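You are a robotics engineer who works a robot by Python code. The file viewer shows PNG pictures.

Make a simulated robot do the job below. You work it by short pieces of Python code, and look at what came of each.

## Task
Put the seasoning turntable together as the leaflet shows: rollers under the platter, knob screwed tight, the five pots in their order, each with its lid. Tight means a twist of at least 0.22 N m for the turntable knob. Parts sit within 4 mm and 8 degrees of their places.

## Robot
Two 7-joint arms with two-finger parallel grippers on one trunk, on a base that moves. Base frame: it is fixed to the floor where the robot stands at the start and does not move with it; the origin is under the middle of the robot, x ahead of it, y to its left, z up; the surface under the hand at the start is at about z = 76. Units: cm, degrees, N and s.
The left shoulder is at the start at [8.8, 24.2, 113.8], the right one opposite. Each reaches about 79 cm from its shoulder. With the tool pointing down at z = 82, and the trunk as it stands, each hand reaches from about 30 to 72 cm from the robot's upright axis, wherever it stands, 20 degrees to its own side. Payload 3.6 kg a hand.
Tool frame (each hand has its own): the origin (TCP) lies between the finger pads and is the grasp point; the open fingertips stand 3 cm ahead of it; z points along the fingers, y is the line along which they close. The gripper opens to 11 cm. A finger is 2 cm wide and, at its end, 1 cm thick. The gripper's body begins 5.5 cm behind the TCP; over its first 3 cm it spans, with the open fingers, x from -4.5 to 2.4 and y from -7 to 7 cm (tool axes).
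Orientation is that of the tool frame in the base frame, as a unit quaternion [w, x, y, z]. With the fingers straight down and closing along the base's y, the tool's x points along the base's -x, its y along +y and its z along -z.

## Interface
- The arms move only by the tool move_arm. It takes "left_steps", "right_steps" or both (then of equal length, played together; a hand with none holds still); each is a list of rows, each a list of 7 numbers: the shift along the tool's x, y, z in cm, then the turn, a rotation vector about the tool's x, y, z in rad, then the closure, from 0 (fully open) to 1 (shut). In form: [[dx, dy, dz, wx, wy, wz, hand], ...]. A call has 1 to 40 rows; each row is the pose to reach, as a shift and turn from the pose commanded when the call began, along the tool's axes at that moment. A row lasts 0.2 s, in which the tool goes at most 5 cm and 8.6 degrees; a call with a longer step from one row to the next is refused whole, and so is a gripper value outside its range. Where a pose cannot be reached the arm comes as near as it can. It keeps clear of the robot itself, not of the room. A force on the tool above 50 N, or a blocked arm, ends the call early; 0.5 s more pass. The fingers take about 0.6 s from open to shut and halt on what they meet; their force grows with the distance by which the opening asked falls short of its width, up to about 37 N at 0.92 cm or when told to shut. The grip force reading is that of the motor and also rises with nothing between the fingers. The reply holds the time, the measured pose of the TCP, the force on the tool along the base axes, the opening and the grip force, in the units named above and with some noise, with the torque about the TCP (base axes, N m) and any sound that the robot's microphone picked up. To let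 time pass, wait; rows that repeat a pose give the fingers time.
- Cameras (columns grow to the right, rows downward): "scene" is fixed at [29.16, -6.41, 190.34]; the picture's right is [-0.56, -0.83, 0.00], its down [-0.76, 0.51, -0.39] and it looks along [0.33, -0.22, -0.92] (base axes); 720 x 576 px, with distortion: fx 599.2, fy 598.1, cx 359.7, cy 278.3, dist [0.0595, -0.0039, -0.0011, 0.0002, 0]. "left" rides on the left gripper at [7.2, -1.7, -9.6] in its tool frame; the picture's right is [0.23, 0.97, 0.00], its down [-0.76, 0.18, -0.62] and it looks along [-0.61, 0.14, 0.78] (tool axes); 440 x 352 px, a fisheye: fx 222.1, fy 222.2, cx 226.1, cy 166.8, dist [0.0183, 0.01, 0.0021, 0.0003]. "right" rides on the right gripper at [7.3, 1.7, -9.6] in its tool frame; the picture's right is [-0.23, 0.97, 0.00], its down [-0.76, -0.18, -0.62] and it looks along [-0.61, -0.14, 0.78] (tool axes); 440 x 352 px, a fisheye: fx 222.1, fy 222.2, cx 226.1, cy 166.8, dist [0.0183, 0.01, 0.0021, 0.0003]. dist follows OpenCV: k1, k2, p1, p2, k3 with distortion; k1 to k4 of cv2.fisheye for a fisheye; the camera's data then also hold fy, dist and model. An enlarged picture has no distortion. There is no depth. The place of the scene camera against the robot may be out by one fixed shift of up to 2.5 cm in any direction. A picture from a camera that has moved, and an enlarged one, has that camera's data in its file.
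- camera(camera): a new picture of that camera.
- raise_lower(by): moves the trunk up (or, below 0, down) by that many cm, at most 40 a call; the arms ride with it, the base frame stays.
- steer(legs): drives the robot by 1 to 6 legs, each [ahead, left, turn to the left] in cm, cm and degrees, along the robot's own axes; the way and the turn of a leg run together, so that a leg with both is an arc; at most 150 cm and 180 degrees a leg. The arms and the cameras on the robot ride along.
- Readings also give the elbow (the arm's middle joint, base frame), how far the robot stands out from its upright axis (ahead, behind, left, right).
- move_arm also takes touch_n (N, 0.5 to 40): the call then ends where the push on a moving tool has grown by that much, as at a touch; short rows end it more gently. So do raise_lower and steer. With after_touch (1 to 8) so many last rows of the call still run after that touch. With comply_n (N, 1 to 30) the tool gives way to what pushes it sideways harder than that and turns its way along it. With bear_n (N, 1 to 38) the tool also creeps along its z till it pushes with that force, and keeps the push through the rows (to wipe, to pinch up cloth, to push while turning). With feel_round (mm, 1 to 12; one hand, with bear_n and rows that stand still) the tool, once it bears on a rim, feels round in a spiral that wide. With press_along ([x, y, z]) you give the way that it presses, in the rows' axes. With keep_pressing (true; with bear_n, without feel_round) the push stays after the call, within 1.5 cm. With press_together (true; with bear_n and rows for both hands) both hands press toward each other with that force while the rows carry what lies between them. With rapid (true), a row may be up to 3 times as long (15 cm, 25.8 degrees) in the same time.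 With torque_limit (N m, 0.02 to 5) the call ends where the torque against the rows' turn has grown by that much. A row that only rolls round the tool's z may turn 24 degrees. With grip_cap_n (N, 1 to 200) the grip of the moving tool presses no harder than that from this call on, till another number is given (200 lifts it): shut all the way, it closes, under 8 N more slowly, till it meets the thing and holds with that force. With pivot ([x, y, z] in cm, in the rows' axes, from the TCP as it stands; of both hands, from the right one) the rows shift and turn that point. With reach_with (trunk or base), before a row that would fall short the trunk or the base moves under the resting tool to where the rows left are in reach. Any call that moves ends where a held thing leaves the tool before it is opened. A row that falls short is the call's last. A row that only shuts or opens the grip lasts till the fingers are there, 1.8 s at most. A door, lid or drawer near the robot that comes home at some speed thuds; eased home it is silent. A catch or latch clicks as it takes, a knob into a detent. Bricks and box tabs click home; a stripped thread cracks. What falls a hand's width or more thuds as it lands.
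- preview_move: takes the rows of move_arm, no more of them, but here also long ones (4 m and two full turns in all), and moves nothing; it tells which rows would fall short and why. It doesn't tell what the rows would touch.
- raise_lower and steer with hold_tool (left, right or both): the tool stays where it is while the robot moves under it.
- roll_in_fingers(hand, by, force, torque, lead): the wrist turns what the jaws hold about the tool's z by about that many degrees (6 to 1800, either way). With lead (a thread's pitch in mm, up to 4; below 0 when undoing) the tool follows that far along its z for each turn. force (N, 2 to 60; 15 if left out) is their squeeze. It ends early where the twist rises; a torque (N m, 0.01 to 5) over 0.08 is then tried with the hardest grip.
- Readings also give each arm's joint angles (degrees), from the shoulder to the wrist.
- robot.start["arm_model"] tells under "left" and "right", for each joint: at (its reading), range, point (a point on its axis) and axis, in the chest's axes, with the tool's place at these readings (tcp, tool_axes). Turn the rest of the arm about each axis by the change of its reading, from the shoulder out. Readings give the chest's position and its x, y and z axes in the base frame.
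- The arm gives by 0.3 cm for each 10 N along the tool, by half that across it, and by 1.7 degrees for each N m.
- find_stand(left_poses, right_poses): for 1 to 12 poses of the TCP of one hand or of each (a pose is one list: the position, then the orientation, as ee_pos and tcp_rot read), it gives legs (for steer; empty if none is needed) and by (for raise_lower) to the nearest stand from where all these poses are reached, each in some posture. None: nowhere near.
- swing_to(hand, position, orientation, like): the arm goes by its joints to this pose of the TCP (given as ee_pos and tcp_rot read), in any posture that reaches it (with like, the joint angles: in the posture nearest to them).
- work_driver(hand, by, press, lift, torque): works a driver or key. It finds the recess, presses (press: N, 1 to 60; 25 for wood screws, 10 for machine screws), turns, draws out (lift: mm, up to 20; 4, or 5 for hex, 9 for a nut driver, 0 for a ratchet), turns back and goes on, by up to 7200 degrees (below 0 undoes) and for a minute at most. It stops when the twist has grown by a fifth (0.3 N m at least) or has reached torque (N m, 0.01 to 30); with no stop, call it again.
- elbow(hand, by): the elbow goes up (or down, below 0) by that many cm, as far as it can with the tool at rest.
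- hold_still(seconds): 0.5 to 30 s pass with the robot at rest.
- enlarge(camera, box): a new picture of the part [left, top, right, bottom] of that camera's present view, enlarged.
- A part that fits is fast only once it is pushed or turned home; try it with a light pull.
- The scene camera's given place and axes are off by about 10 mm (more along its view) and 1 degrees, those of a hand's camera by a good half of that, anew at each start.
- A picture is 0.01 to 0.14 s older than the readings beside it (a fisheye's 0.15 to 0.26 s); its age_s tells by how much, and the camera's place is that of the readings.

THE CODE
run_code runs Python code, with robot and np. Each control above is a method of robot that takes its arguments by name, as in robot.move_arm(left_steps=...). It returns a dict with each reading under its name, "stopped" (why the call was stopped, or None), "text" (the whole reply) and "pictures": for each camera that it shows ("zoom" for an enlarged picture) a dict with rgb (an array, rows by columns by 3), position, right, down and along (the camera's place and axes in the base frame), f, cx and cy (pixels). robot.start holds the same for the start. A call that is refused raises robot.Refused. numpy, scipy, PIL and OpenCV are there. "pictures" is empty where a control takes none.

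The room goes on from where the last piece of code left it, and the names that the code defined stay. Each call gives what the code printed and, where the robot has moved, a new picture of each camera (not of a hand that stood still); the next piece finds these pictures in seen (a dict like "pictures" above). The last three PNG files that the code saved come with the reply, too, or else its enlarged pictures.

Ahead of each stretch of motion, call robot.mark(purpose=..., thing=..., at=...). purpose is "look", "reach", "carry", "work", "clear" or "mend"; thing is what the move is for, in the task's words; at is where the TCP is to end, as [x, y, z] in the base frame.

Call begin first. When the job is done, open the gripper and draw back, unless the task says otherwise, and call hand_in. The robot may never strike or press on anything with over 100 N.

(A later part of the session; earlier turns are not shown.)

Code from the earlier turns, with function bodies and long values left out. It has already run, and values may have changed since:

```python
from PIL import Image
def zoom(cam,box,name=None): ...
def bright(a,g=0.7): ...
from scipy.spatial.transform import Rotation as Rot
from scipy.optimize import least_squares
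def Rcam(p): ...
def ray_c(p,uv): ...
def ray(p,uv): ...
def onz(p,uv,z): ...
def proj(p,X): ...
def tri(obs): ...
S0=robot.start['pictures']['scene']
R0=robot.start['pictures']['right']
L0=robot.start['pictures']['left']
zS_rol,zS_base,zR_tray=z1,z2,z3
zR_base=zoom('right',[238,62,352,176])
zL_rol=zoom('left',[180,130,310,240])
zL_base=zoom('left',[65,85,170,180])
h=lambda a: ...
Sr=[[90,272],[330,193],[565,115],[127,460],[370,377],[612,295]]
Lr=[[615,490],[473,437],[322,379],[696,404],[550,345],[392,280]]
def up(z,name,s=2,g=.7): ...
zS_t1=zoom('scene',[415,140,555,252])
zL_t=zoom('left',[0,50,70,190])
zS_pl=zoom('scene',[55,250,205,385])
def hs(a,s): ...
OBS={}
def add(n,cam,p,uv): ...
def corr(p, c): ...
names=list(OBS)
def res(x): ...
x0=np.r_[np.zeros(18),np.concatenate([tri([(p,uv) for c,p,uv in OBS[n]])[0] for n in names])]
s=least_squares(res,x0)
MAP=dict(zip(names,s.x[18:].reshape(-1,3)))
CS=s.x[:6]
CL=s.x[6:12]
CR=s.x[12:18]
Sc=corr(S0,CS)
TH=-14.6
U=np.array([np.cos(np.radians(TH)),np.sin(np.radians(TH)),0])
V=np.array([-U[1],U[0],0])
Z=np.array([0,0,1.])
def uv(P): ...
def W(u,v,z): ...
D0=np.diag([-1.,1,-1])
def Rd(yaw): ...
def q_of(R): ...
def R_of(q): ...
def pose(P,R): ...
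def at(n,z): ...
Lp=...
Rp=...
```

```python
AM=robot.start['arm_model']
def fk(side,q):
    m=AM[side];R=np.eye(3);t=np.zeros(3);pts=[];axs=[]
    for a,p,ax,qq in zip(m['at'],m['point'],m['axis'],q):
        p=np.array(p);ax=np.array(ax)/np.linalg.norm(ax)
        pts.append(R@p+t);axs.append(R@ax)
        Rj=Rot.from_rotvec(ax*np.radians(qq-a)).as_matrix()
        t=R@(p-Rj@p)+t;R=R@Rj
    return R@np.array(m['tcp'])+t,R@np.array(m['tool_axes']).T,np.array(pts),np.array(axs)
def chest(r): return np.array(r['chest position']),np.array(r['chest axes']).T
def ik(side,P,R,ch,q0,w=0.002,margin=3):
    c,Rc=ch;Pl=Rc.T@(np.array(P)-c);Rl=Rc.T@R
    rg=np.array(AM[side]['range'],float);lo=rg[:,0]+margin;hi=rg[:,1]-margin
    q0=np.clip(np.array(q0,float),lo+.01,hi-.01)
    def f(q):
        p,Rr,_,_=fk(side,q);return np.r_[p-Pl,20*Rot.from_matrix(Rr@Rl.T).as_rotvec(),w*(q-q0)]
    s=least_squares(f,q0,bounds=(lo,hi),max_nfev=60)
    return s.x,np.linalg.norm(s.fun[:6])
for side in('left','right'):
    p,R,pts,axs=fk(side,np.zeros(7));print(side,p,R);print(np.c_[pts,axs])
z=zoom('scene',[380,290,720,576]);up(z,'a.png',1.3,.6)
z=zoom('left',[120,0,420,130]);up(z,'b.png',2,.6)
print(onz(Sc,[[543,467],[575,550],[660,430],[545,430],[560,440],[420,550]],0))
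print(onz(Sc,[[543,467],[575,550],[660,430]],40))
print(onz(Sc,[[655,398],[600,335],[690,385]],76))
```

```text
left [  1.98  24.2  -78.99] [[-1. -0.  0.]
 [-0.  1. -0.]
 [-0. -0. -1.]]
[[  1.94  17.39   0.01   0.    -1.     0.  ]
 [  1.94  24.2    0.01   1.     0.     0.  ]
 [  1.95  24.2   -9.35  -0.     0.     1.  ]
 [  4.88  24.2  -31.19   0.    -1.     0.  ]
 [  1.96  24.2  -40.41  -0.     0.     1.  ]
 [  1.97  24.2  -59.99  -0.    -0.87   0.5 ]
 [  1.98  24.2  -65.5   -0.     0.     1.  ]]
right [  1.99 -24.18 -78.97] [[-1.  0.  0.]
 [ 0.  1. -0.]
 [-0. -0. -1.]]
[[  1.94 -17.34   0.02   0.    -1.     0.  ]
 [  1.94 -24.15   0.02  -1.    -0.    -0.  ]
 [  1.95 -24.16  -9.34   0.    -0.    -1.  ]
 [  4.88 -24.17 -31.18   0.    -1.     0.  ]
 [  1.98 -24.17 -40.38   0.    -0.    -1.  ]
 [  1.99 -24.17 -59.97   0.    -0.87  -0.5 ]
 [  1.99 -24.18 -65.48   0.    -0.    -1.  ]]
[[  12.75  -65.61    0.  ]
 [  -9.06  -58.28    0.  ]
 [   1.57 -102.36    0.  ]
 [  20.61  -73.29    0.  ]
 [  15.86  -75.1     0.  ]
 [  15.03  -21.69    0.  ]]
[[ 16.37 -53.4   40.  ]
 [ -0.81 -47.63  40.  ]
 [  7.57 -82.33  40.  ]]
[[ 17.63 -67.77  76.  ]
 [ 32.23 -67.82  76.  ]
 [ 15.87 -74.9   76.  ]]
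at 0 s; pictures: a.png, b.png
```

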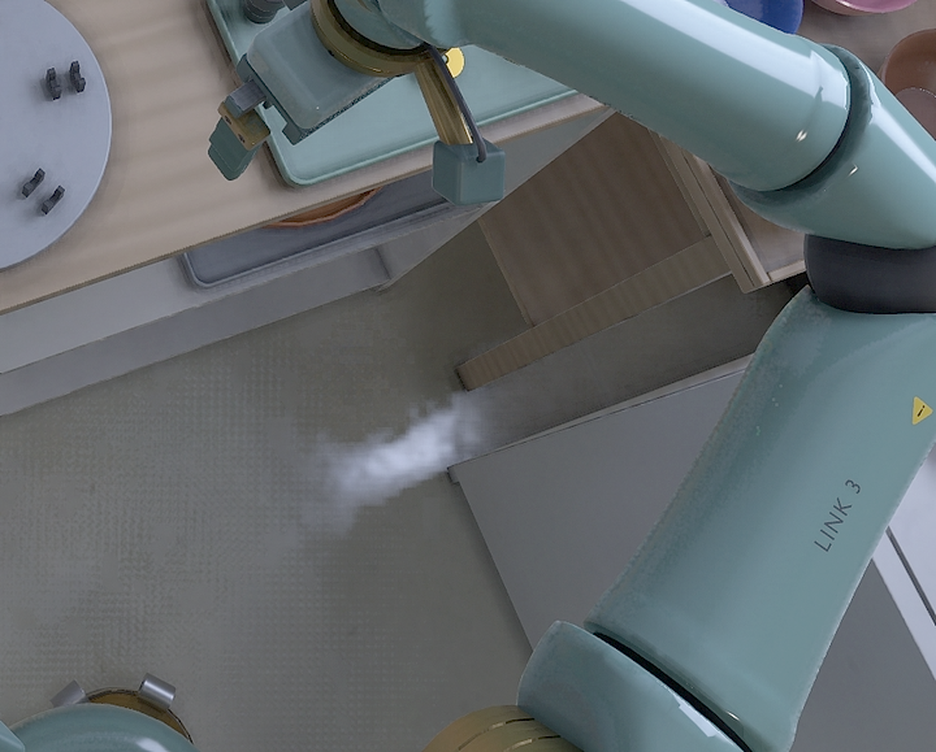

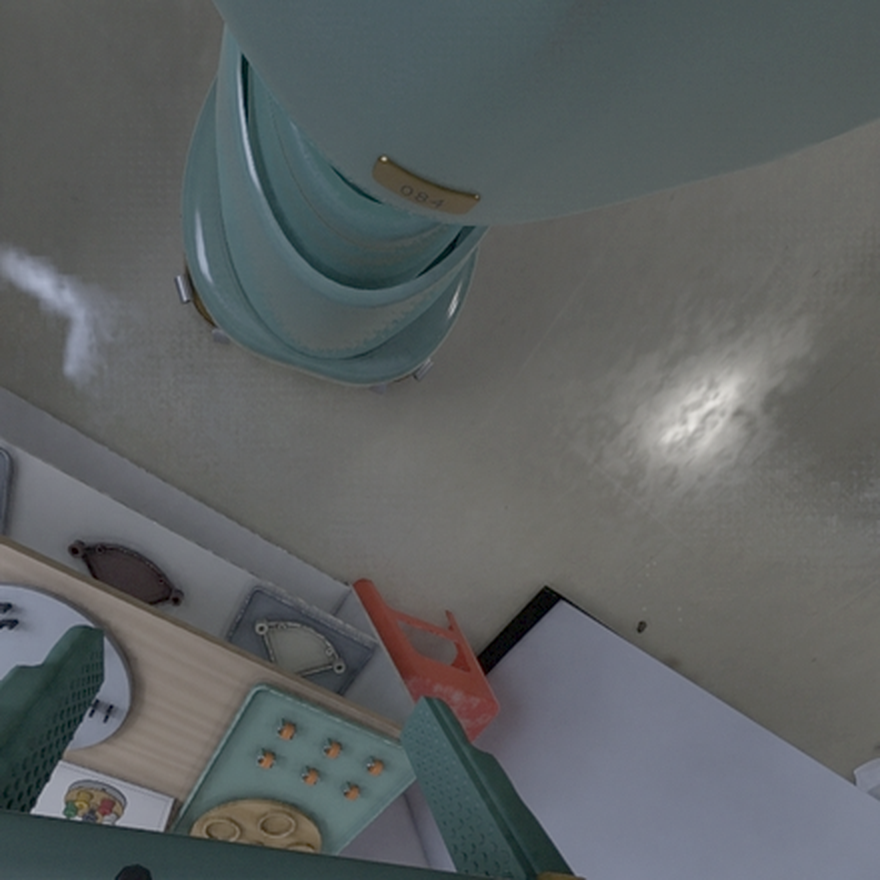

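```python
def onplane(p,px,n,d):
    r=ray(p,px);t=(d-p['position']@n)/(r@n);return np.squeeze(p['position']+r*t[:,None])
print([uv(a) for a in onplane(Sc,[[700,500],[715,520],[655,428]],V,-60.3)])
print([uv(a) for a in onz(z,hs([[545,590],[480,660],[360,582],[215,340],[380,388],[300,375],[180,290],[430,370]],2),0)])
print(onz(z,hs([[215,340],[380,388],[300,375],[180,290],[430,370]],2),12))
c0,Rc0=chest(robot.start)
def chest_at(u,v,hd,dz=0):
    Rz=Rot.from_euler('z',hd,degrees=True).as_matrix()
    return W(u,v,0)+Rz@(c0-[-.08,-.2,0])+[0,0,dz],Rz@Rc0
rng=np.random.default_rng(0)
def best_ik(side,P,R,ch,n=6,q0=None):
    out=[]
    rg=np.array(AM[side]['range'],float)
    for i in range(n):
        qs=np.array(q0 if q0 is not None else AM[side]['at']) if i==0 else rng.uniform(rg[:,0],rg[:,1])
        q,e=ik(side,P,R,ch,qs)
        out.append((e,q))
    return out
for (u,v,hd) in [(19,-6,TH),(19,-10,TH)]:
    ch=chest_at(u,v,hd)
    print(u,v)
    for side,nm,P,yaw in [('left','rol0',at('rol0',80),-90),('left','rol5',at('rol5',80),-90),('left','rol0',at('rol0',80),90),('left','A',at('A',82),-31),('left','B',at('B',82),-91),('left','F',at('F',82),-151),('left','F',at('F',82),29),('left','plat',at('platter',81),0),('right','g',at('pot_g',82),-20),('right','b',at('pot_b',82),0),('right','pin',at('pint',90),0)]:
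        q,e=ik(side,P,Rd(TH+yaw),ch,AM[side]['at'])
        print(side,nm,yaw,q,round(e,2),uv(ch[0]+ch[1]@fk(side,q)[2][3]))
```

```text
[array([ 15.96, -60.3 ,  73.85]), array([ 12.56, -60.3 ,  75.03]), array([ 29.3 , -60.3 ,  72.14])]
[array([25.06, 93.57,  0.  ]), array([50.7 , 93.96,  0.  ]), array([48.64, 43.8 ,  0.  ]), array([ 21.78, -14.08,   0.  ]), array([11.54, 22.1 ,  0.  ]), array([18.1 ,  4.94,  0.  ]), array([ 18.4 , -23.32,   0.  ]), array([ 3.95, 30.02, -0.  ])]
[[ 18.49 -17.9   12.  ]
 [ 17.77  16.    12.  ]
 [ 19.59  -0.46  12.  ]
 [ 13.43 -25.19  12.  ]
 [ 12.95  24.64  12.  ]]
19 -6
left rol0 -90 [ 104.64   64.12 -144.    112.29 -161.     38.25 -169.  ] 14.27 [ 43.2   45.67 112.53]
left rol5 -90 [ 112.99   39.22 -144.    134.05 -148.89   66.2  -169.  ] 6.85 [ 53.11  36.74 116.86]
left rol0 90 [  98.55   72.33 -115.28  105.47 -119.76   75.08  -75.68] 0.0 [ 39.84  47.27 112.17]
left A -31 [  99.99  -18.85 -122.41   48.85  -90.46   77.09 -169.  ] 0.27 [ 56.61   5.93 111.86]
left B -91 [ 114.5   -20.   -130.27   86.76 -100.82   46.8  -169.  ] 6.3 [ 56.12   5.58 118.76]
left F -151 [ 117.4     2.14 -144.    101.42 -158.8    16.09 -169.  ] 13.06 [ 58.55  17.8  120.48]
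left F 29 [  97.37    1.88 -110.37   70.62 -110.17   82.31 -105.86] 0.0 [ 59.06  16.64 110.94]
left plat 0 [ 105.71   33.73 -130.58   65.42  -90.08   65.07 -169.  ] 1.99 [ 55.16  33.83 114.27]
right g -20 [ 86.6   28.25 -75.95  11.19 103.85 -83.88  26.73] 4.36 [ 56.01 -42.27 107.45]
right b 0 [ 88.12  13.62 -83.59  11.18 110.1  -89.06  23.73] 1.87 [ 58.22 -34.53 107.34]
right pin 0 [  88.98   24.35  -85.28  107.87  117.03 -113.88  120.33] 0.0 [ 56.94 -40.21 108.  ]
19 -10
left rol0 -90 [ 101.07   70.89 -144.    100.08 -161.     13.5  -169.  ] 15.2 [ 39.76  43.26 111.58]
left rol5 -90 [ 110.49   45.65 -144.    134.04 -155.17   69.19 -169.  ] 9.08 [ 51.03  35.46 115.39]
left rol0 90 [  99.73   75.2  -116.47  100.81 -116.67   74.11  -83.58] 0.0 [ 38.38  43.84 112.39]
left A -31 [  97.63   -8.71 -113.22   59.49 -104.32   81.46 -167.11] 0.0 [ 58.23   6.97 110.99]
left B -91 [ 119.89  -20.   -135.81   91.63  -94.43   40.59 -169.  ] 5.37 [ 55.67   1.76 121.21]
left F -151 [ 115.98    8.43 -144.    102.29 -161.     13.85 -169.  ] 13.58 [ 58.58  17.22 119.69]
left F 29 [  98.1     8.9  -110.63   77.39 -111.48   81.48 -105.65] 0.0 [ 59.07  16.48 111.32]
left plat 0 [ 107.08   37.09 -133.39   66.42  -90.06   62.01 -169.  ] 2.95 [ 54.15  31.47 114.7 ]
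right g -20 [ 86.91  25.   -76.62  11.13 104.82 -86.36  30.89] 3.27 [ 56.67 -44.61 107.41]
right b 0 [ 87.98   9.96 -81.47  11.18 107.72 -90.21  27.84] 1.54 [ 58.44 -36.56 107.32]
right pin 0 [  89.8    17.2   -86.27  102.81  116.93 -113.38  122.28] 0.0 [ 58.04 -40.45 108.16]
at 0 s; pictures: none, as the robot has not moved
```

```python
z=zoom('right',[0,0,220,60]);up(z,'a.png',2,.6)
for (u,v,hd) in [(22,-10,TH)]:
    ch=chest_at(u,v,hd)
    for side,nm,P,yaw in [('left','rol0',at('rol0',80),90),('left','rol5',at('rol5',80),90),('left','A',at('A',82),149),('left','D',at('D',82),149),('left','B',at('B',82),89),('left','E',at('E',82),89),('left','F',at('F',82),29),('left','C',at('C',82),29),('left','plat',at('platter',81),30),('left','plat',at('platter',81),60),('left','plat',at('pint',90),30),('right','g',at('pot_g',82),-20),('right','b',at('pot_b',82),0),('right','pin',at('pint',90),0),('right','pin',at('pint',90),-60),('right','pin',at('pint',90),-120),('right','pin',at('pint',90),40),('right','sl',at('sleeve',83),0),('right','y',at('pot_y',83),0)]:
        q,e=ik(side,P,Rd(TH+yaw),ch,AM[side]['at'])
        print(side,nm,yaw,q,round(e,2),uv(ch[0]+ch[1]@fk(side,q)[2][3]))
```

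```text
left rol0 90 [ 100.55   80.19 -117.95  107.07 -119.82   74.21  -81.65] 0.0 [ 38.76  44.65 112.5 ]
left rol5 90 [  91.31   70.44 -113.22  131.52 -138.44   81.37  -46.72] 0.0 [ 43.51  42.85 110.61]
left A 149 [  86.4    -3.18  -94.6    69.41 -132.29   97.83   13.25] 0.0 [ 60.85   9.71 105.89]
left D 149 [  69.88   18.87  -86.83  120.13 -161.    121.54   25.48] 0.0 [57.08 21.68 98.32]
left B 89 [  90.43   -8.77 -102.75   79.83 -126.09   92.42  -27.85] 0.0 [ 60.68   6.78 107.72]
left E 89 [  88.65   25.76 -100.47  110.39 -134.83   94.99  -32.46] 0.0 [ 59.47  25.32 107.13]
left F 29 [  98.38   11.18 -110.58   85.87 -114.46   81.44  -98.92] 0.0 [ 61.97  17.71 111.48]
left C 29 [  94.61   -2.02 -108.76  104.71 -127.03   87.94  -67.38] 0.0 [ 61.7   10.49 109.53]
left plat 30 [  97.33   43.44 -112.61   64.97 -103.47   78.16 -151.88] 0.0 [ 55.3   33.84 111.24]
left plat 60 [  96.49   43.68 -110.93   64.96 -104.88   79.04 -122.09] 0.0 [ 55.21  33.92 110.96]
left plat 30 [ 106.85    8.1  -105.03  102.59 -113.58   89.24  -82.92] 0.0 [ 62.11  15.95 116.36]
right g -20 [ 87.13  26.09 -82.13  11.26 112.34 -90.32  31.5 ] 1.24 [ 59.45 -45.12 107.3 ]
right b 0 [ 89.95  19.31 -96.2   30.21 120.09 -90.67  37.91] 0.01 [ 60.7  -41.58 107.79]
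right pin 0 [  89.32   17.92  -86.77  109.28  117.07 -114.18  128.43] 0.0 [ 60.9  -40.83 107.9 ]
right pin -60 [ 121.65    9.91 -121.13  109.28  121.44  -68.72  169.  ] 0.01 [ 60.61 -36.91 123.51]
right pin -120 [ 139.31   -1.86 -144.    107.25  161.    -36.55  169.  ] 5.87 [ 56.8  -31.28 131.37]
right pin 40 [  83.92   17.37  -81.06  109.27  117.96 -122.35   91.79] 0.0 [ 60.34 -40.56 105.37]
right sl 0 [ 82.36  73.17 -97.47 135.42  94.81 -91.29  92.38] 0.0 [ 41.98 -63.03 109.8 ]
right y 0 [ 103.49   95.62 -115.89  117.52  102.08  -82.34   47.67] 0.0 [ 30.53 -65.31 112.64]
at 0 s; pictures: a.png
```

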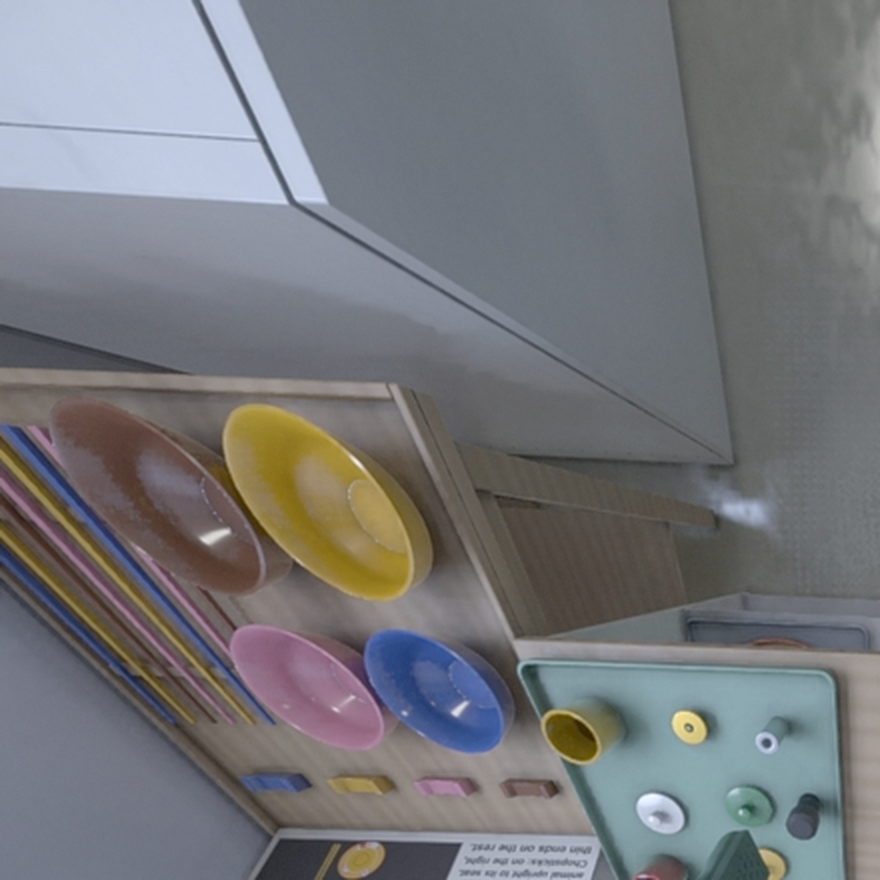

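```python
print('leaflet top',uv(onplane(Sc,[170,175],V,11.0)),uv(onplane(Sc,[406,113],V,-30.8)))
tgt=W(22.5,-11,0);d=tgt-np.array([-.08,-.2,0])
th=np.radians(TH);a=Rot.from_euler('z',-th/2).apply(d)/np.sinc(th/2/np.pi)
print(a)
robot.mark(purpose='reach',thing='rollers and base',at=[float(x) for x in W(57,-15.7,112.5)])
r=robot.steer(legs=[[float(a[0]),float(a[1]),TH]])
print(r['text'])
```

```text
leaflet top [96.89 11.   95.8 ] [ 90.39 -30.8  103.9 ]
[ 21.03 -13.6    0.  ]
time_s: 3.1
left_ee_pos: [51.9, -29.54, 112.51]
left_tcp_rot: [0.0, 0.125, 0.992, 0.001]
left_contact_force: [0.3, -0.8, 0.6]
left_moment: [0.02, -0.01, -0.02]
left_finger_gap: 10.99
left_grip_force: 0.1
left_joint angles: [134.1, 5.1, -88.4, 101.2, -90.6, 106.7, -117.9]
left_elbow: [59.79, -1.48, 131.08]
right_ee_pos: [50.12, -64.35, 110.37]
right_tcp_rot: [0.0, 0.123, 0.992, 0.0]
right_contact_force: [0.4, 0.3, 0.2]
right_moment: [0.03, 0.02, -0.03]
right_finger_gap: 10.97
right_grip_force: 0.1
right_joint angles: [122.4, 74.8, -84.8, 110.4, 163.9, -146.3, 97.6]
right_elbow: [25.07, -72.5, 118.02]
trunk travel left (down, up): [-25.5, 50.8]
robot x, y, heading: [19.57, -16.18, -14.4]
stands out: [46.6, 32.1, 30.6, 60.2]
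chest position: [26.41, -17.96, 114.15]
chest axes: [[0.9512, -0.2417, -0.1919], [0.2463, 0.9692, 0.0005], [0.1859, -0.0478, 0.9814]]
at 3 s; pictures: scene, right, left
```

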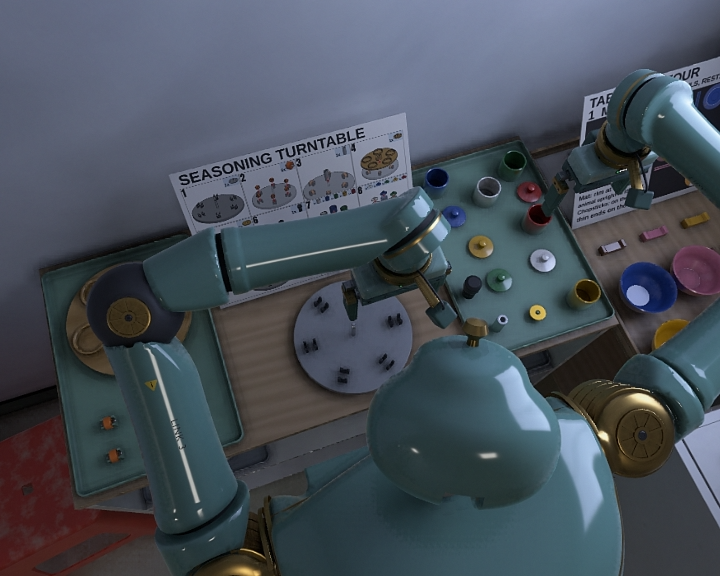

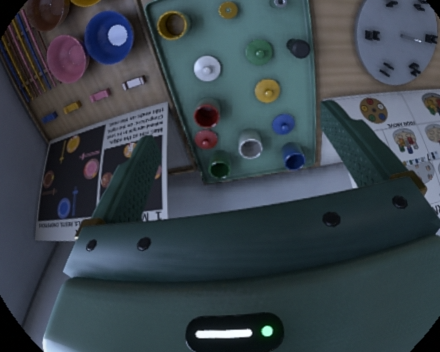

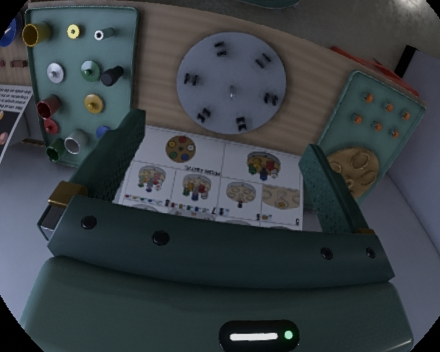

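```python
ST=r
zL1_base=zoom('left',[172,27,292,140]);up(zL1_base,'a.png',2.5)
zL1_rol=zoom('left',[355,80,425,150]);up(zL1_rol,'b.png',2,.6)
zR1_base=zoom('right',[352,0,440,90]);up(zR1_base,'c.png',2)
zL1_tray=zoom('left',[15,10,135,170]);zR1_tray=zoom('right',[150,0,325,185])
zS1_t2=zoom('scene',[455,225,610,345])
L1=seen['left'];R1=seen['right'];S1=seen['scene']
print(zL1_tray['rgb'].shape,zR1_tray['rgb'].shape,zS1_t2['rgb'].shape)
```

```text
(440, 440, 3) (440, 440, 3) (579, 720, 3)
at 3 s; pictures: a.png, b.png, c.png
```

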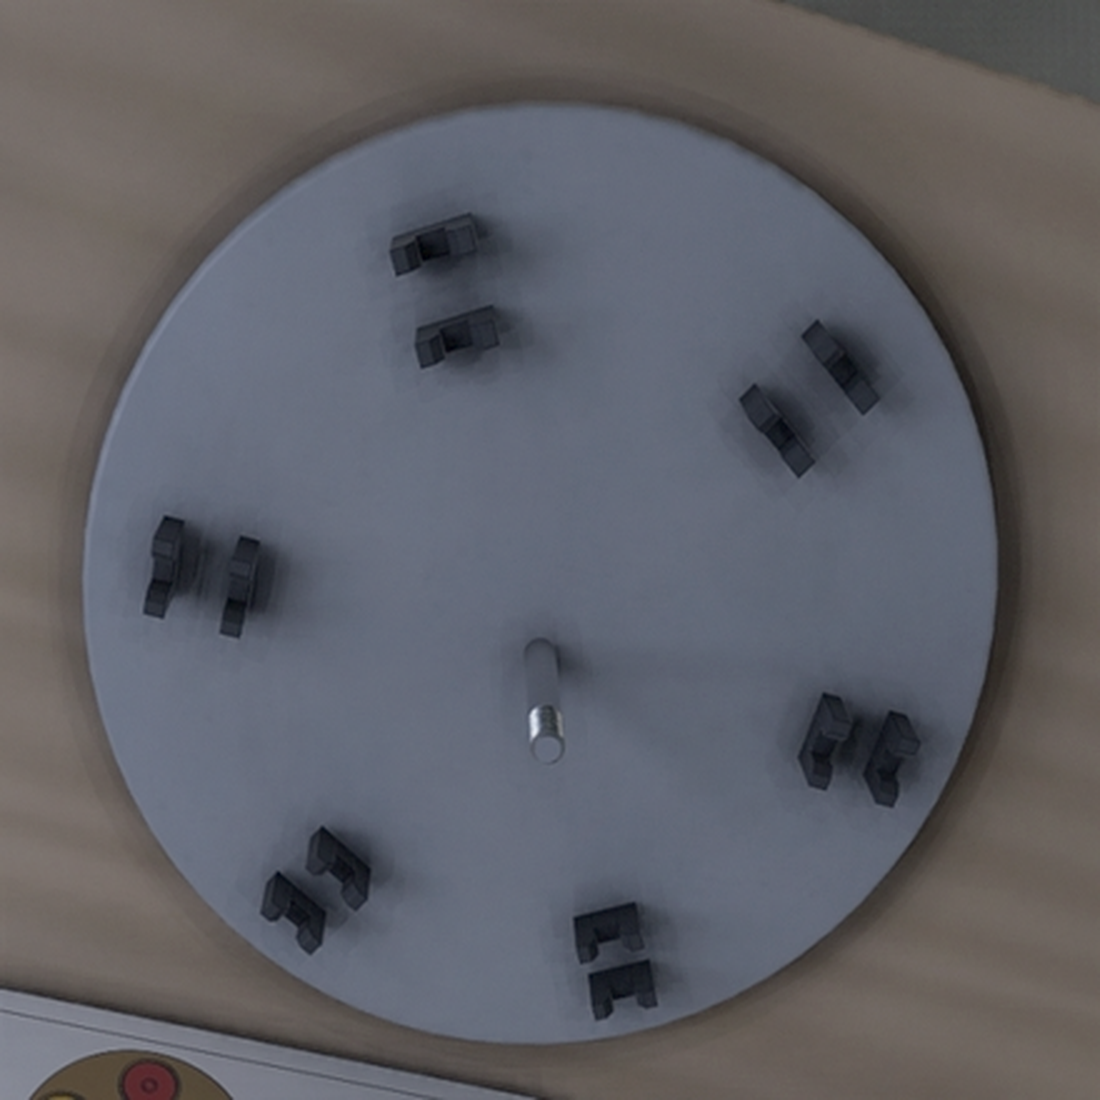

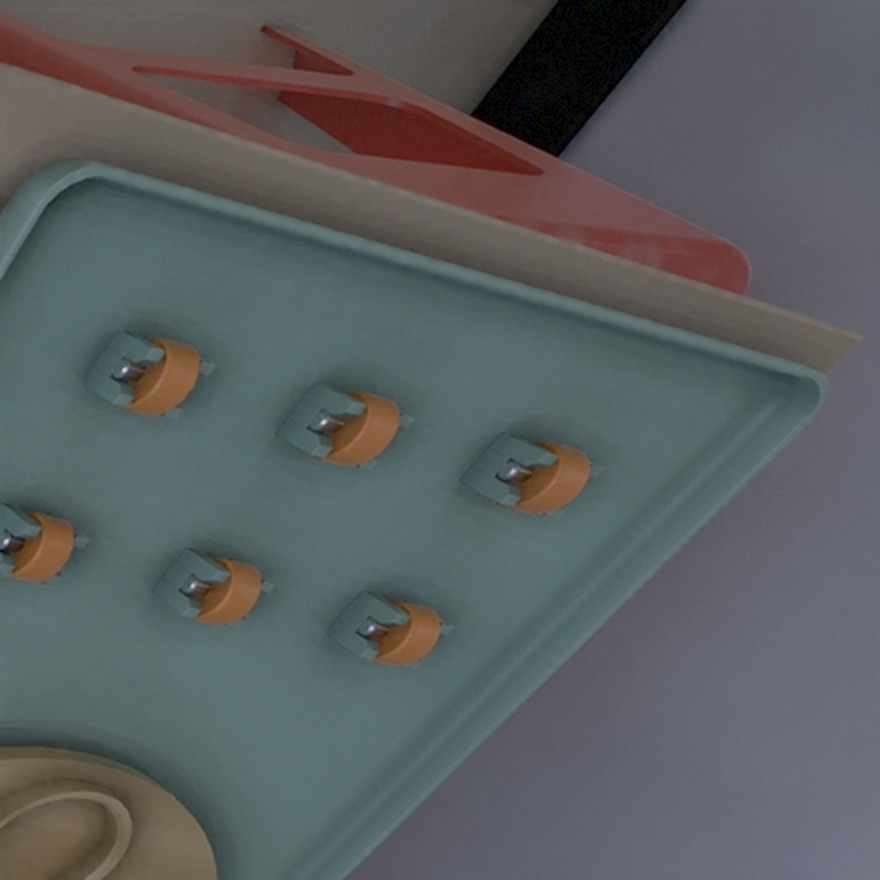

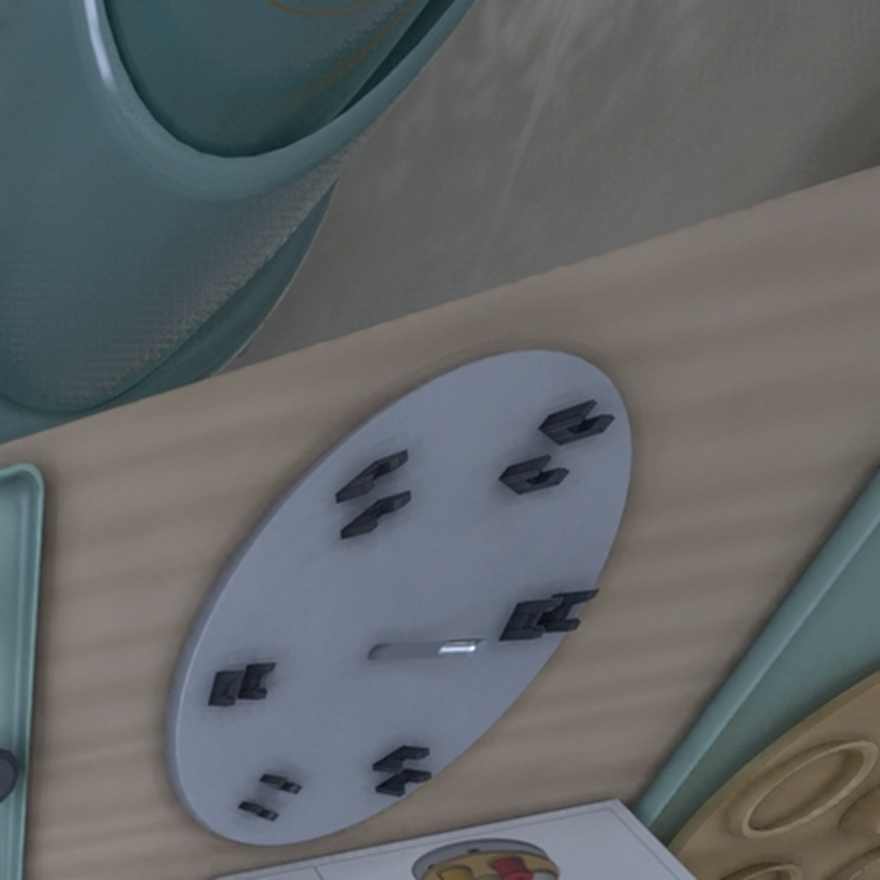

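```python
up(zL1_tray,'a.png',2.5);up(zR1_tray,'b.png',2.5);up(zS1_t2,'c.png',1.5)
```

```text
at 3 s; pictures: a.png, b.png, c.png
```

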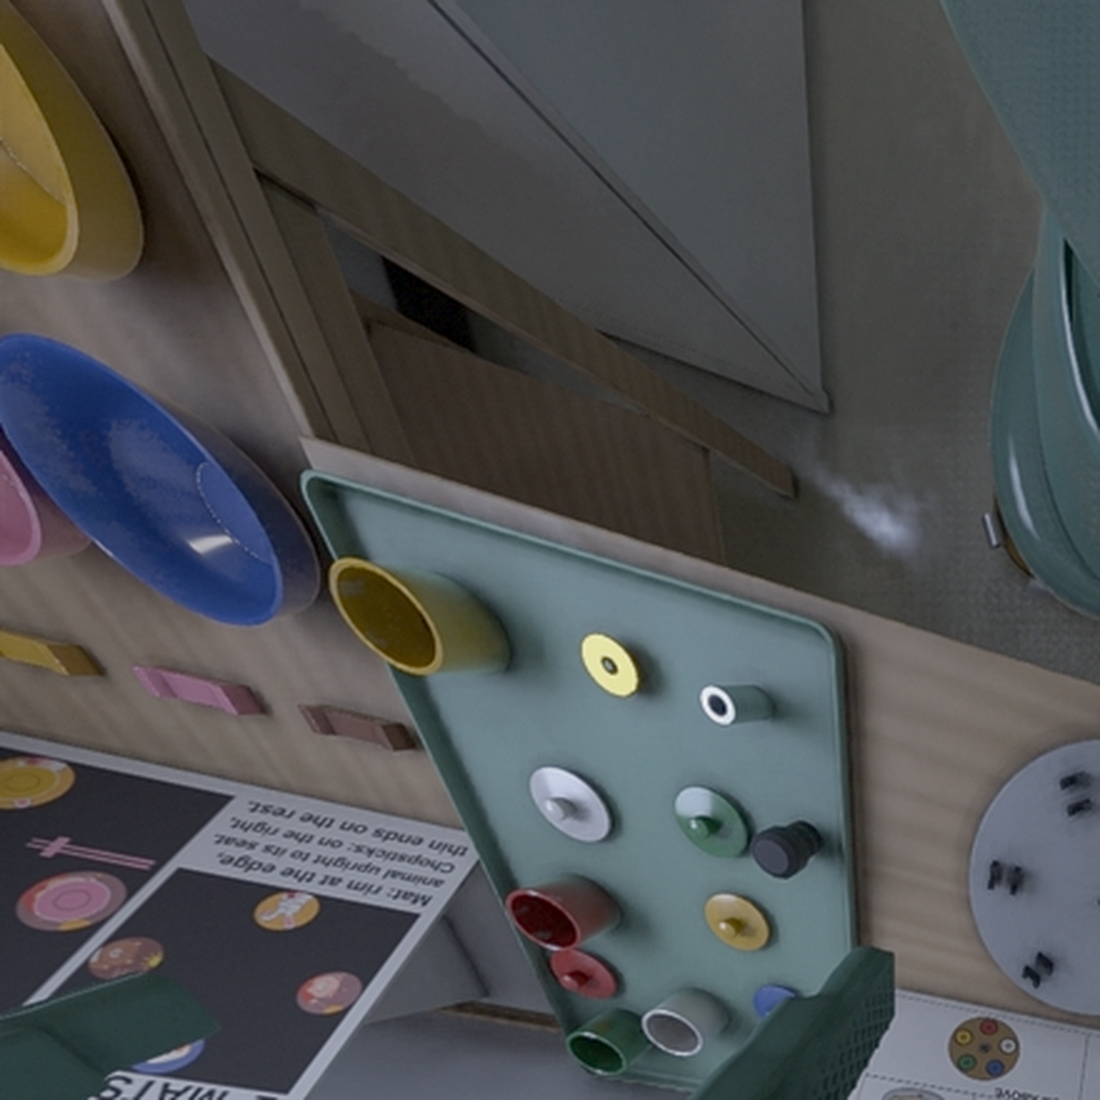

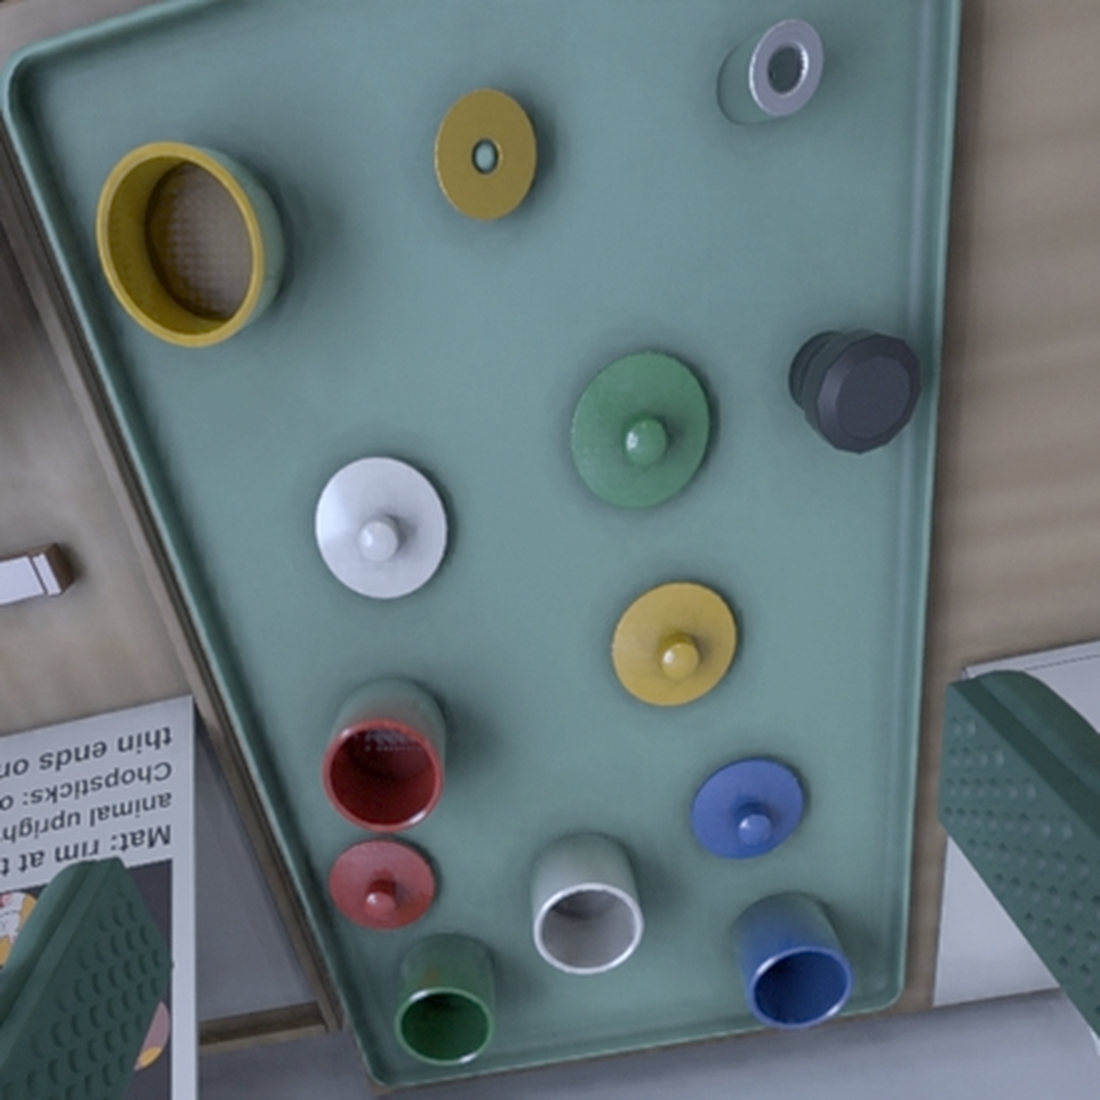

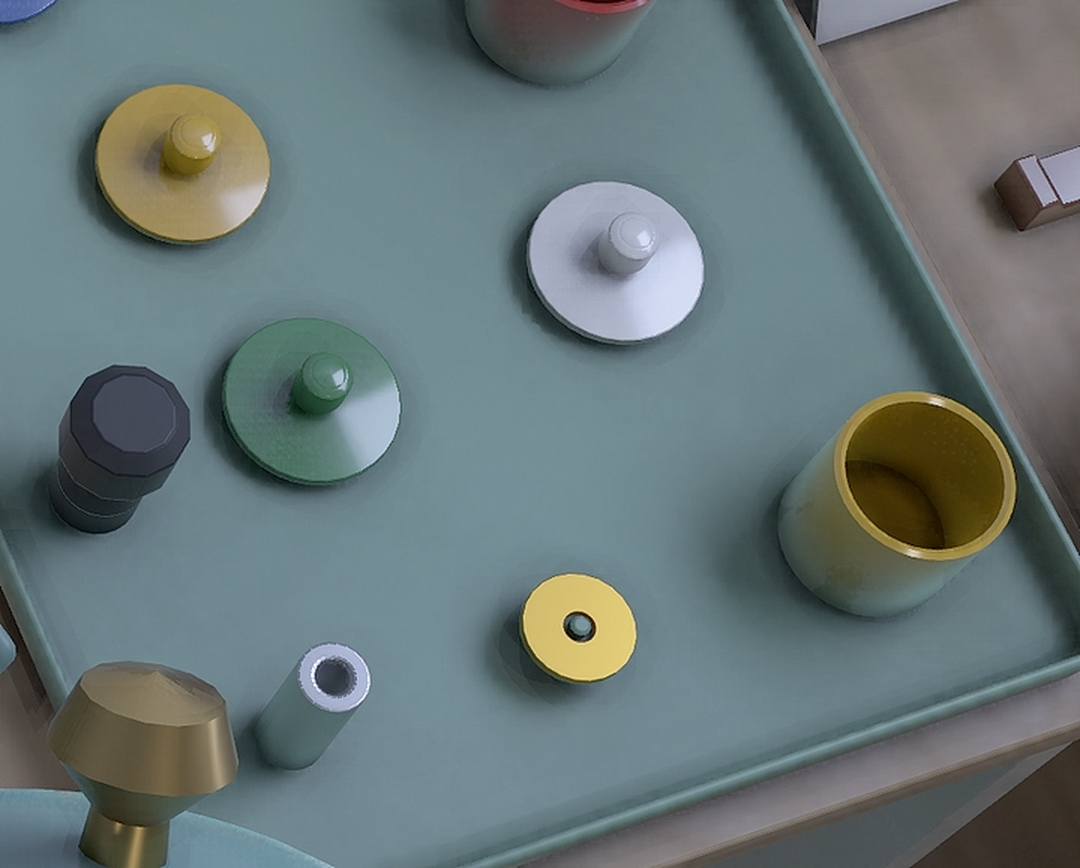

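```python
print({k:ST[k] for k in ('left_ee_pos','left_tcp_rot','left_joint angles')})
for n,px in dict(pot_y=(386,616),washer=(610,664),sleeve=(717,705),knob=(776,855),lid_w=(555,809),lid_g=(699,828),lid_y=(728,931),pot_r=(543,920),pot_w=(673,1031),pot_g=(596,1054)).items(): add(n,'L',zL1_tray,hs(px,2.5))
for n,px in dict(pot_y=(180,243),washer=(486,155),sleeve=(786,68),knob=(868,394),lid_w=(379,541),lid_g=(646,442),lid_y=(680,659),lid_b=(756,829),lid_r=(379,902),pot_r=(383,775),pot_w=(587,928),pot_g=(445,1025),pot_b=(799,987)).items(): add(n,'R',zR1_tray,hs(px,2.5))
for n,px in dict(pot_y=(925,476),washer=(579,627),sleeve=(334,677),knob=(127,414),lid_w=(634,234),lid_g=(327,374),lid_y=(196,134)).items(): add(n,'S',zS1_t2,hs(px,1.5))
add('pint','L',zL1_base,hs((547,747),2.5));add('pinb','L',zL1_base,hs((541,655),2.5))
add('pint','R',zR1_base,hs((477,647),2));add('pinb','R',zR1_base,hs((377,652),2))
for n,px in dict(rol5=(168,377),rol4=(368,429),rol3=(556,478),rol2=(45,546),rol1=(232,591),rol0=(411,633)).items(): add(n,'L',zL1_rol,hs(px,2))
for n in ['A','Ai','B','Bi','C','Ci','D','E','Ei','F','Fi']: OBS.pop(n)
def vid(cam,p): return (cam,)+tuple(np.round(p['position'],2))
def ba(OBS,groups=(),sig={},verbose=True,stand0=None,wview=(.05,.08)):
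    names=[n for n in OBS if len(OBS[n])>1 or any(n in g for g in groups)]
    views=sorted({vid(c,p) for n in names for c,p,_ in OBS[n] if c!='S'})
    nv=len(views)
    items=[(i,c,(views.index(vid(c,p)) if c!='S' else -1),p,ray_c(p,px)[0],sig.get(n,1)) for i,n in enumerate(names) for c,p,px in OBS[n]]
    I=np.array([a[0] for a in items]);Ci=np.array(['SLR'.index(a[1]) for a in items]);Vi=np.array([a[2] for a in items])
    Pp=np.array([a[3]['position'] for a in items]);Rp=np.array([Rcam(a[3]) for a in items]);dc=np.array([a[4] for a in items])
    Rf=np.array([a[3].get('Rfull',Rcam(a[3])) for a in items])
    dw=np.einsum('nij,nj->ni',Rp,dc);dl=np.einsum('nji,nj->ni',Rf,dw)
    sg=np.array([(0.0005 if a[1]=='S' else 0.0015)*a[5] for a in items])
    def f(x):
        C=x[:18].reshape(3,6);Vv=np.vstack([x[18:18+6*nv].reshape(-1,6),np.zeros(6)]);X=x[18+6*nv:].reshape(-1,3)
        c=C[Ci]+Vv[Vi]
        pos=Pp+np.einsum('nij,nj->ni',Rf,c[:,:3])
        d=np.einsum('nij,nj->ni',Rf,Rot.from_rotvec(np.radians(c[:,3:])).apply(dl))
        e=X[I]-pos;e/=np.linalg.norm(e,axis=1)[:,None]
        r=[((e-d)/sg[:,None]).ravel(),C[0,:3]/1.7,C[0,3:]/.7,(C[1:,:3]/.35).ravel(),(C[1:,3:]/.4).ravel(),(Vv[:-1,:3]/wview[0]).ravel(),(Vv[:-1,3:]/wview[1]).ravel()]
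        for g in groups:
            zz=X[[names.index(a) for a in g if a in names],2];r.append((zz-zz.mean())/.03)
        return np.concatenate(r)
    x0=np.r_[CS,CL,CR,np.zeros(6*nv),np.concatenate([MAP[n] if n in MAP else tri([(p,px) for c,p,px in OBS[n]])[0] for n in names])]
    s=least_squares(f,x0,loss='soft_l1')
    X=s.x[18+6*nv:].reshape(-1,3)
    if verbose:
        print('cost',s.cost);print(s.x[:18].reshape(3,6))
        rr=np.linalg.norm(s.fun[:3*len(items)].reshape(-1,3),axis=1)
        print('bad',[(names[a[0]],a[1],a[2],round(float(e),1)) for a,e in zip(items,rr) if e>2.5])
    return s.x[:18].reshape(3,6),dict(zip(names,X)),dict(zip(views,s.x[18:18+6*nv].reshape(-1,6)))
# enlarged pictures of the fisheyes have axes of their own: keep the full camera's axes with them
for zz,pp in [(zR_tray,R0),(zR_base,R0),(zL_rol,L0),(zL_base,L0),(zL_t,L0),(zL1_base,L1),(zL1_rol,L1),(zL1_tray,L1),(zR1_base,R1),(zR1_tray,R1)]:
    zz['Rfull']=Rcam(pp);print(np.round(np.degrees(np.arccos(min(1,zz['along']@pp['along']))),1),zz['position']-pp['position'],end='|')
GR=[['rol%d'%i for i in range(6)],['pot_b','pot_w','pot_g','pot_r','pot_y'],['lid_b','lid_r','lid_y','lid_w','lid_g']]
SIG={n:2 for n in GR[0]+GR[2]+['pinb']}
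C,M,VV=ba(OBS,GR,SIG)
CS,CL,CR=C;MAP.update(M)
for n in M: print(n,M[n],uv(M[n]))
print(VV)
```

```text
{'left_ee_pos': [51.9, -29.54, 112.51], 'left_tcp_rot': [0.0, 0.125, 0.992, 0.001], 'left_joint angles': [134.1, 5.1, -88.4, 101.2, -90.6, 106.7, -117.9]}
0.0 [0. 0. 0.]|0.0 [0. 0. 0.]|0.7 [0. 0. 0.]|0.7 [0. 0. 0.]|0.7 [0. 0. 0.]|0.4 [0. 0. 0.]|0.4 [0. 0. 0.]|0.4 [0. 0. 0.]|1.0 [0. 0. 0.]|1.0 [0. 0. 0.]|cost 27.919616650072562
[[ 0.81 -1.21  1.06 -0.37  0.71 -0.49]
 [ 0.37 -0.15 -0.1  -0.52  0.24  0.18]
 [-0.65  0.45  0.23 -0.21  0.36 -0.32]]
bad [('pot_r', 'R', 2, 2.5)]
pot_b [ 77.49 -61.14  80.87] [ 90.4  -39.63  80.87]
pot_w [ 69.64 -68.94  80.86] [ 84.77 -49.16  80.86]
pot_g [ 71.82 -77.57  80.87] [ 89.06 -56.96  80.87]
pot_r [ 58.68 -73.57  80.86] [ 75.33 -56.4   80.86]
lid_b [ 69.59 -60.36  78.5 ] [ 82.56 -40.87  78.5 ]
lid_r [ 65.37 -77.76  78.51] [ 82.86 -58.78  78.51]
lid_y [ 60.72 -60.85  78.5 ] [ 74.1  -43.58  78.5 ]
lid_w [ 51.17 -69.56  78.5 ] [ 67.06 -54.41  78.5 ]
lid_g [ 52.62 -59.26  78.5 ] [ 65.86 -44.08  78.5 ]
sleeve [ 45.05 -52.61  81.22] [ 56.85 -39.56  81.22]
washer [ 42.89 -60.88  77.52] [ 56.85 -48.1   77.52]
knob [ 53.99 -52.5   81.56] [ 65.48 -37.19  81.56]
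rol0 [69.74 18.62 77.35] [62.8  35.6  77.35]
rol1 [67.86 11.2  77.35] [62.84 27.94 77.35]
rol2 [65.97  3.79 77.35] [62.88 20.3  77.35]
rol3 [63.83 20.09 77.35] [56.71 35.53 77.35]
rol4 [61.98 12.71 77.35] [56.77 27.93 77.35]
rol5 [60.08  5.25 77.35] [56.82 20.23 77.35]
pinb [ 59.19 -27.79  77.54] [ 64.29 -11.97  77.54]
pint [ 59.19 -27.87  83.72] [ 64.3  -12.05  83.72]
pot_y [ 40.57 -70.26  80.87] [ 56.97 -57.76  80.87]
{('L', np.float64(27.25), np.float64(-6.74), np.float64(122.19)): array([ 0.  ,  0.01, -0.  , -0.02,  0.01,  0.02]), ('L', np.float64(44.45), np.float64(-29.49), np.float64(122.13)): array([ 0.  , -0.02, -0.  ,  0.01, -0.01, -0.02]), ('R', np.float64(34.16), np.float64(-37.5), np.float64(120.12)): array([ 0.  , -0.  ,  0.02,  0.01, -0.02,  0.04]), ('R', np.float64(43.43), np.float64(-60.94), np.float64(119.98)): array([-0.01,  0.01, -0.02, -0.01,  0.03, -0.05])}
at 3 s; pictures: none, as the robot has not moved
```

```python
from scipy.spatial.transform import Slerp
from scipy.ndimage import gaussian_filter1d
STATE=dict(ST)
GRIP={'left':0.,'right':0.}
def cur(side): return np.array(STATE[side+'_ee_pos'],float),R_of(STATE[side+'_tcp_rot'])
def rows_of(side,poses):
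    P0,R0_=cur(side)
    return [[float(a) for a in np.r_[R0_.T@(P-P0),Rot.from_matrix(R0_.T@R).as_rotvec(),np.clip(g,0,1)]] for P,R,g in poses]
def path(side,wps,v=4.0,w=7.5,blend=1.5,n=None,ease=True):
    # wps: (P,R,grip); None keeps the last value. Rounded corners, eased ends.
    P,R=cur(side);g=GRIP[side];Ps=[P];Rs=[R];gs=[g]
    for a in wps:
        Ps.append(Ps[-1] if a[0] is None else np.array(a[0],float));Rs.append(Rs[-1] if a[1] is None else a[1]);gs.append(gs[-1] if len(a)<3 or a[2] is None else a[2])
    T=[0]
    for i in range(1,len(Ps)):
        T.append(T[-1]+max(np.linalg.norm(Ps[i]-Ps[i-1])/v,np.degrees(Rot.from_matrix(Rs[i]@Rs[i-1].T).magnitude())/w,1e-3))
    T=np.array(T);N=400;t=np.linspace(0,T[-1],N)
    Pd=np.stack([np.interp(t,T,np.array(Ps)[:,k]) for k in range(3)],1)
    if blend and len(Ps)>2:
        sg=max(blend/v/(T[-1]/N),1e-3);k=min(int(4*sg)+1,N-1)
        ext=np.vstack([2*Pd[0]-Pd[k:0:-1],Pd,2*Pd[-1]-Pd[-2:-k-2:-1]])
        Pd=gaussian_filter1d(ext,sg,axis=0)[k:-k]
    sl=Slerp(T,Rot.from_matrix(np.array(Rs)))
    if n is None: n=max(int(np.ceil(T[-1]+(1.2 if ease and T[-1]>1 else 0))),1)
    wt=np.ones(n)
    if ease and n>=3: wt[0]=.5;wt[-1]=.35
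    s=np.cumsum(wt)/wt.sum()*T[-1];s[-1]=T[-1]
    return [(np.array([np.interp(x,t,Pd[:,k]) for k in range(3)]),sl(min(x,T[-1])).as_matrix(),float(np.interp(x,T,gs))) for x in s]
def yaw_of(R): return np.degrees(np.arctan2(-R[1,0],-R[0,0]))
def tilt_of(R): return np.degrees(np.arccos(np.clip(-R[2,2],-1,1)))
def show(r,sides):
    for s in sides:
        P,R=cur(s)
        print(s,'t',r['time_s'],'P',P,'uv',uv(P)[:2],'yaw %.1f tilt %.1f'%(yaw_of(R)-TH,tilt_of(R)),'F',r[s+'_contact_force'],'M',r[s+'_moment'],'gap',r[s+'_finger_gap'],'grip',r[s+'_grip_force'],'q',r[s+'_joint angles'])
    ex=[l for l in r['text'].split('\n') if not l.startswith(('left_','right_','time_s','trunk travel','robot x','stands out','chest '))]
    if ex or r['stopped']: print('  >>',r['stopped'],ex)
def play(poses,**kw):
    global STATE,LAST
    r=robot.move_arm(**{s+'_steps':rows_of(s,p) for s,p in poses.items()},**kw)
    STATE.update(r);LAST=r
    for s,p in poses.items(): GRIP[s]=p[-1][2]
    show(r,list(poses));return r
def go(side,wps,v=4.0,w=7.5,blend=1.5,n=None,hold=0,ease=True,**kw):
    p=path(side,wps,v,w,blend,n,ease);p+=[p[-1]]*hold
    return play({side:p},**kw)
def prev(side,wps,**kw):
    print(robot.preview_move(**{side+'_steps':rows_of(side,path(side,wps,**kw))})['text'])
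def mark(p,t,P): robot.mark(purpose=p,thing=t,at=[float(a) for a in P])
def gapc(g): return 1-g/11.
def Y(y): return Rd(TH+y)
wps=[(W(56.6,20,89),Y(90),gapc(4.4))]
prev('left',wps)
mark('reach','roller',wps[-1][0])
r=go('left',wps)
```

```text
every row is in reach
left t 6.5 P [59.42  5.03 88.86] uv [56.23 19.85] yaw 90.2 tilt 0.2 F [-0.4, 0.0, -0.4] M [0.01, 0.0, 0.01] gap 4.4 grip 0.0 q [111.8, 77.8, -116.0, 139.9, -128.6, 93.8, -55.5]
  >> None ["left joints allow a turn about the tool's z of: [120.0, -230.0]"]
at 7 s; pictures: scene, left
```

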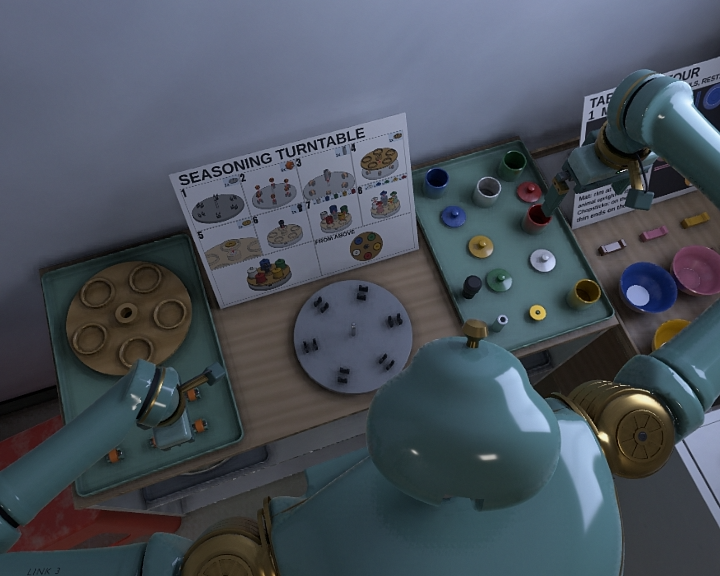

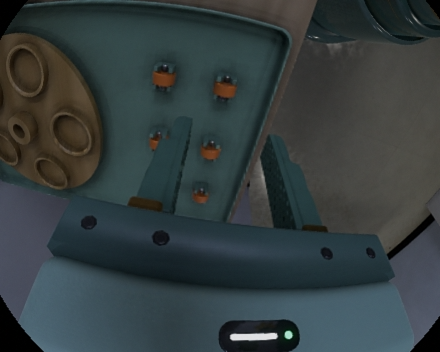

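```python
def fixp(p):
    R=Rcam(p);u_,s_,vt=np.linalg.svd(R);R=u_@vt
    p['right'],p['down'],p['along']=R.T;return p
def zoom(cam,box,name=None):
    z=fixp(robot.enlarge(camera=cam,box=[int(round(a)) for a in box])['pictures']['zoom']);z['cam']=cam
    if cam!='scene': z['P'],z['R']=cur(cam)
    return z
L2=seen['left']
zL2=zoom('left',[140,55,300,215]);up(zL2,'a.png',2.5,.6)
zL2a=zoom('left',[188,50,262,124]);up(zL2a,'b.png',2,.6)
zL2p=zoom('left',[0,25,130,195]);up(zL2p,'c.png',2,.6)
print(zL2['along']-L2['along'],zL2p['along']-L2['along'],zL2['f'],zL2a['f'])
```

```text
[-0. -0.  0.] [-0. -0.  0.] 536.5 1137.9
at 7 s; pictures: a.png, b.png, c.png
```

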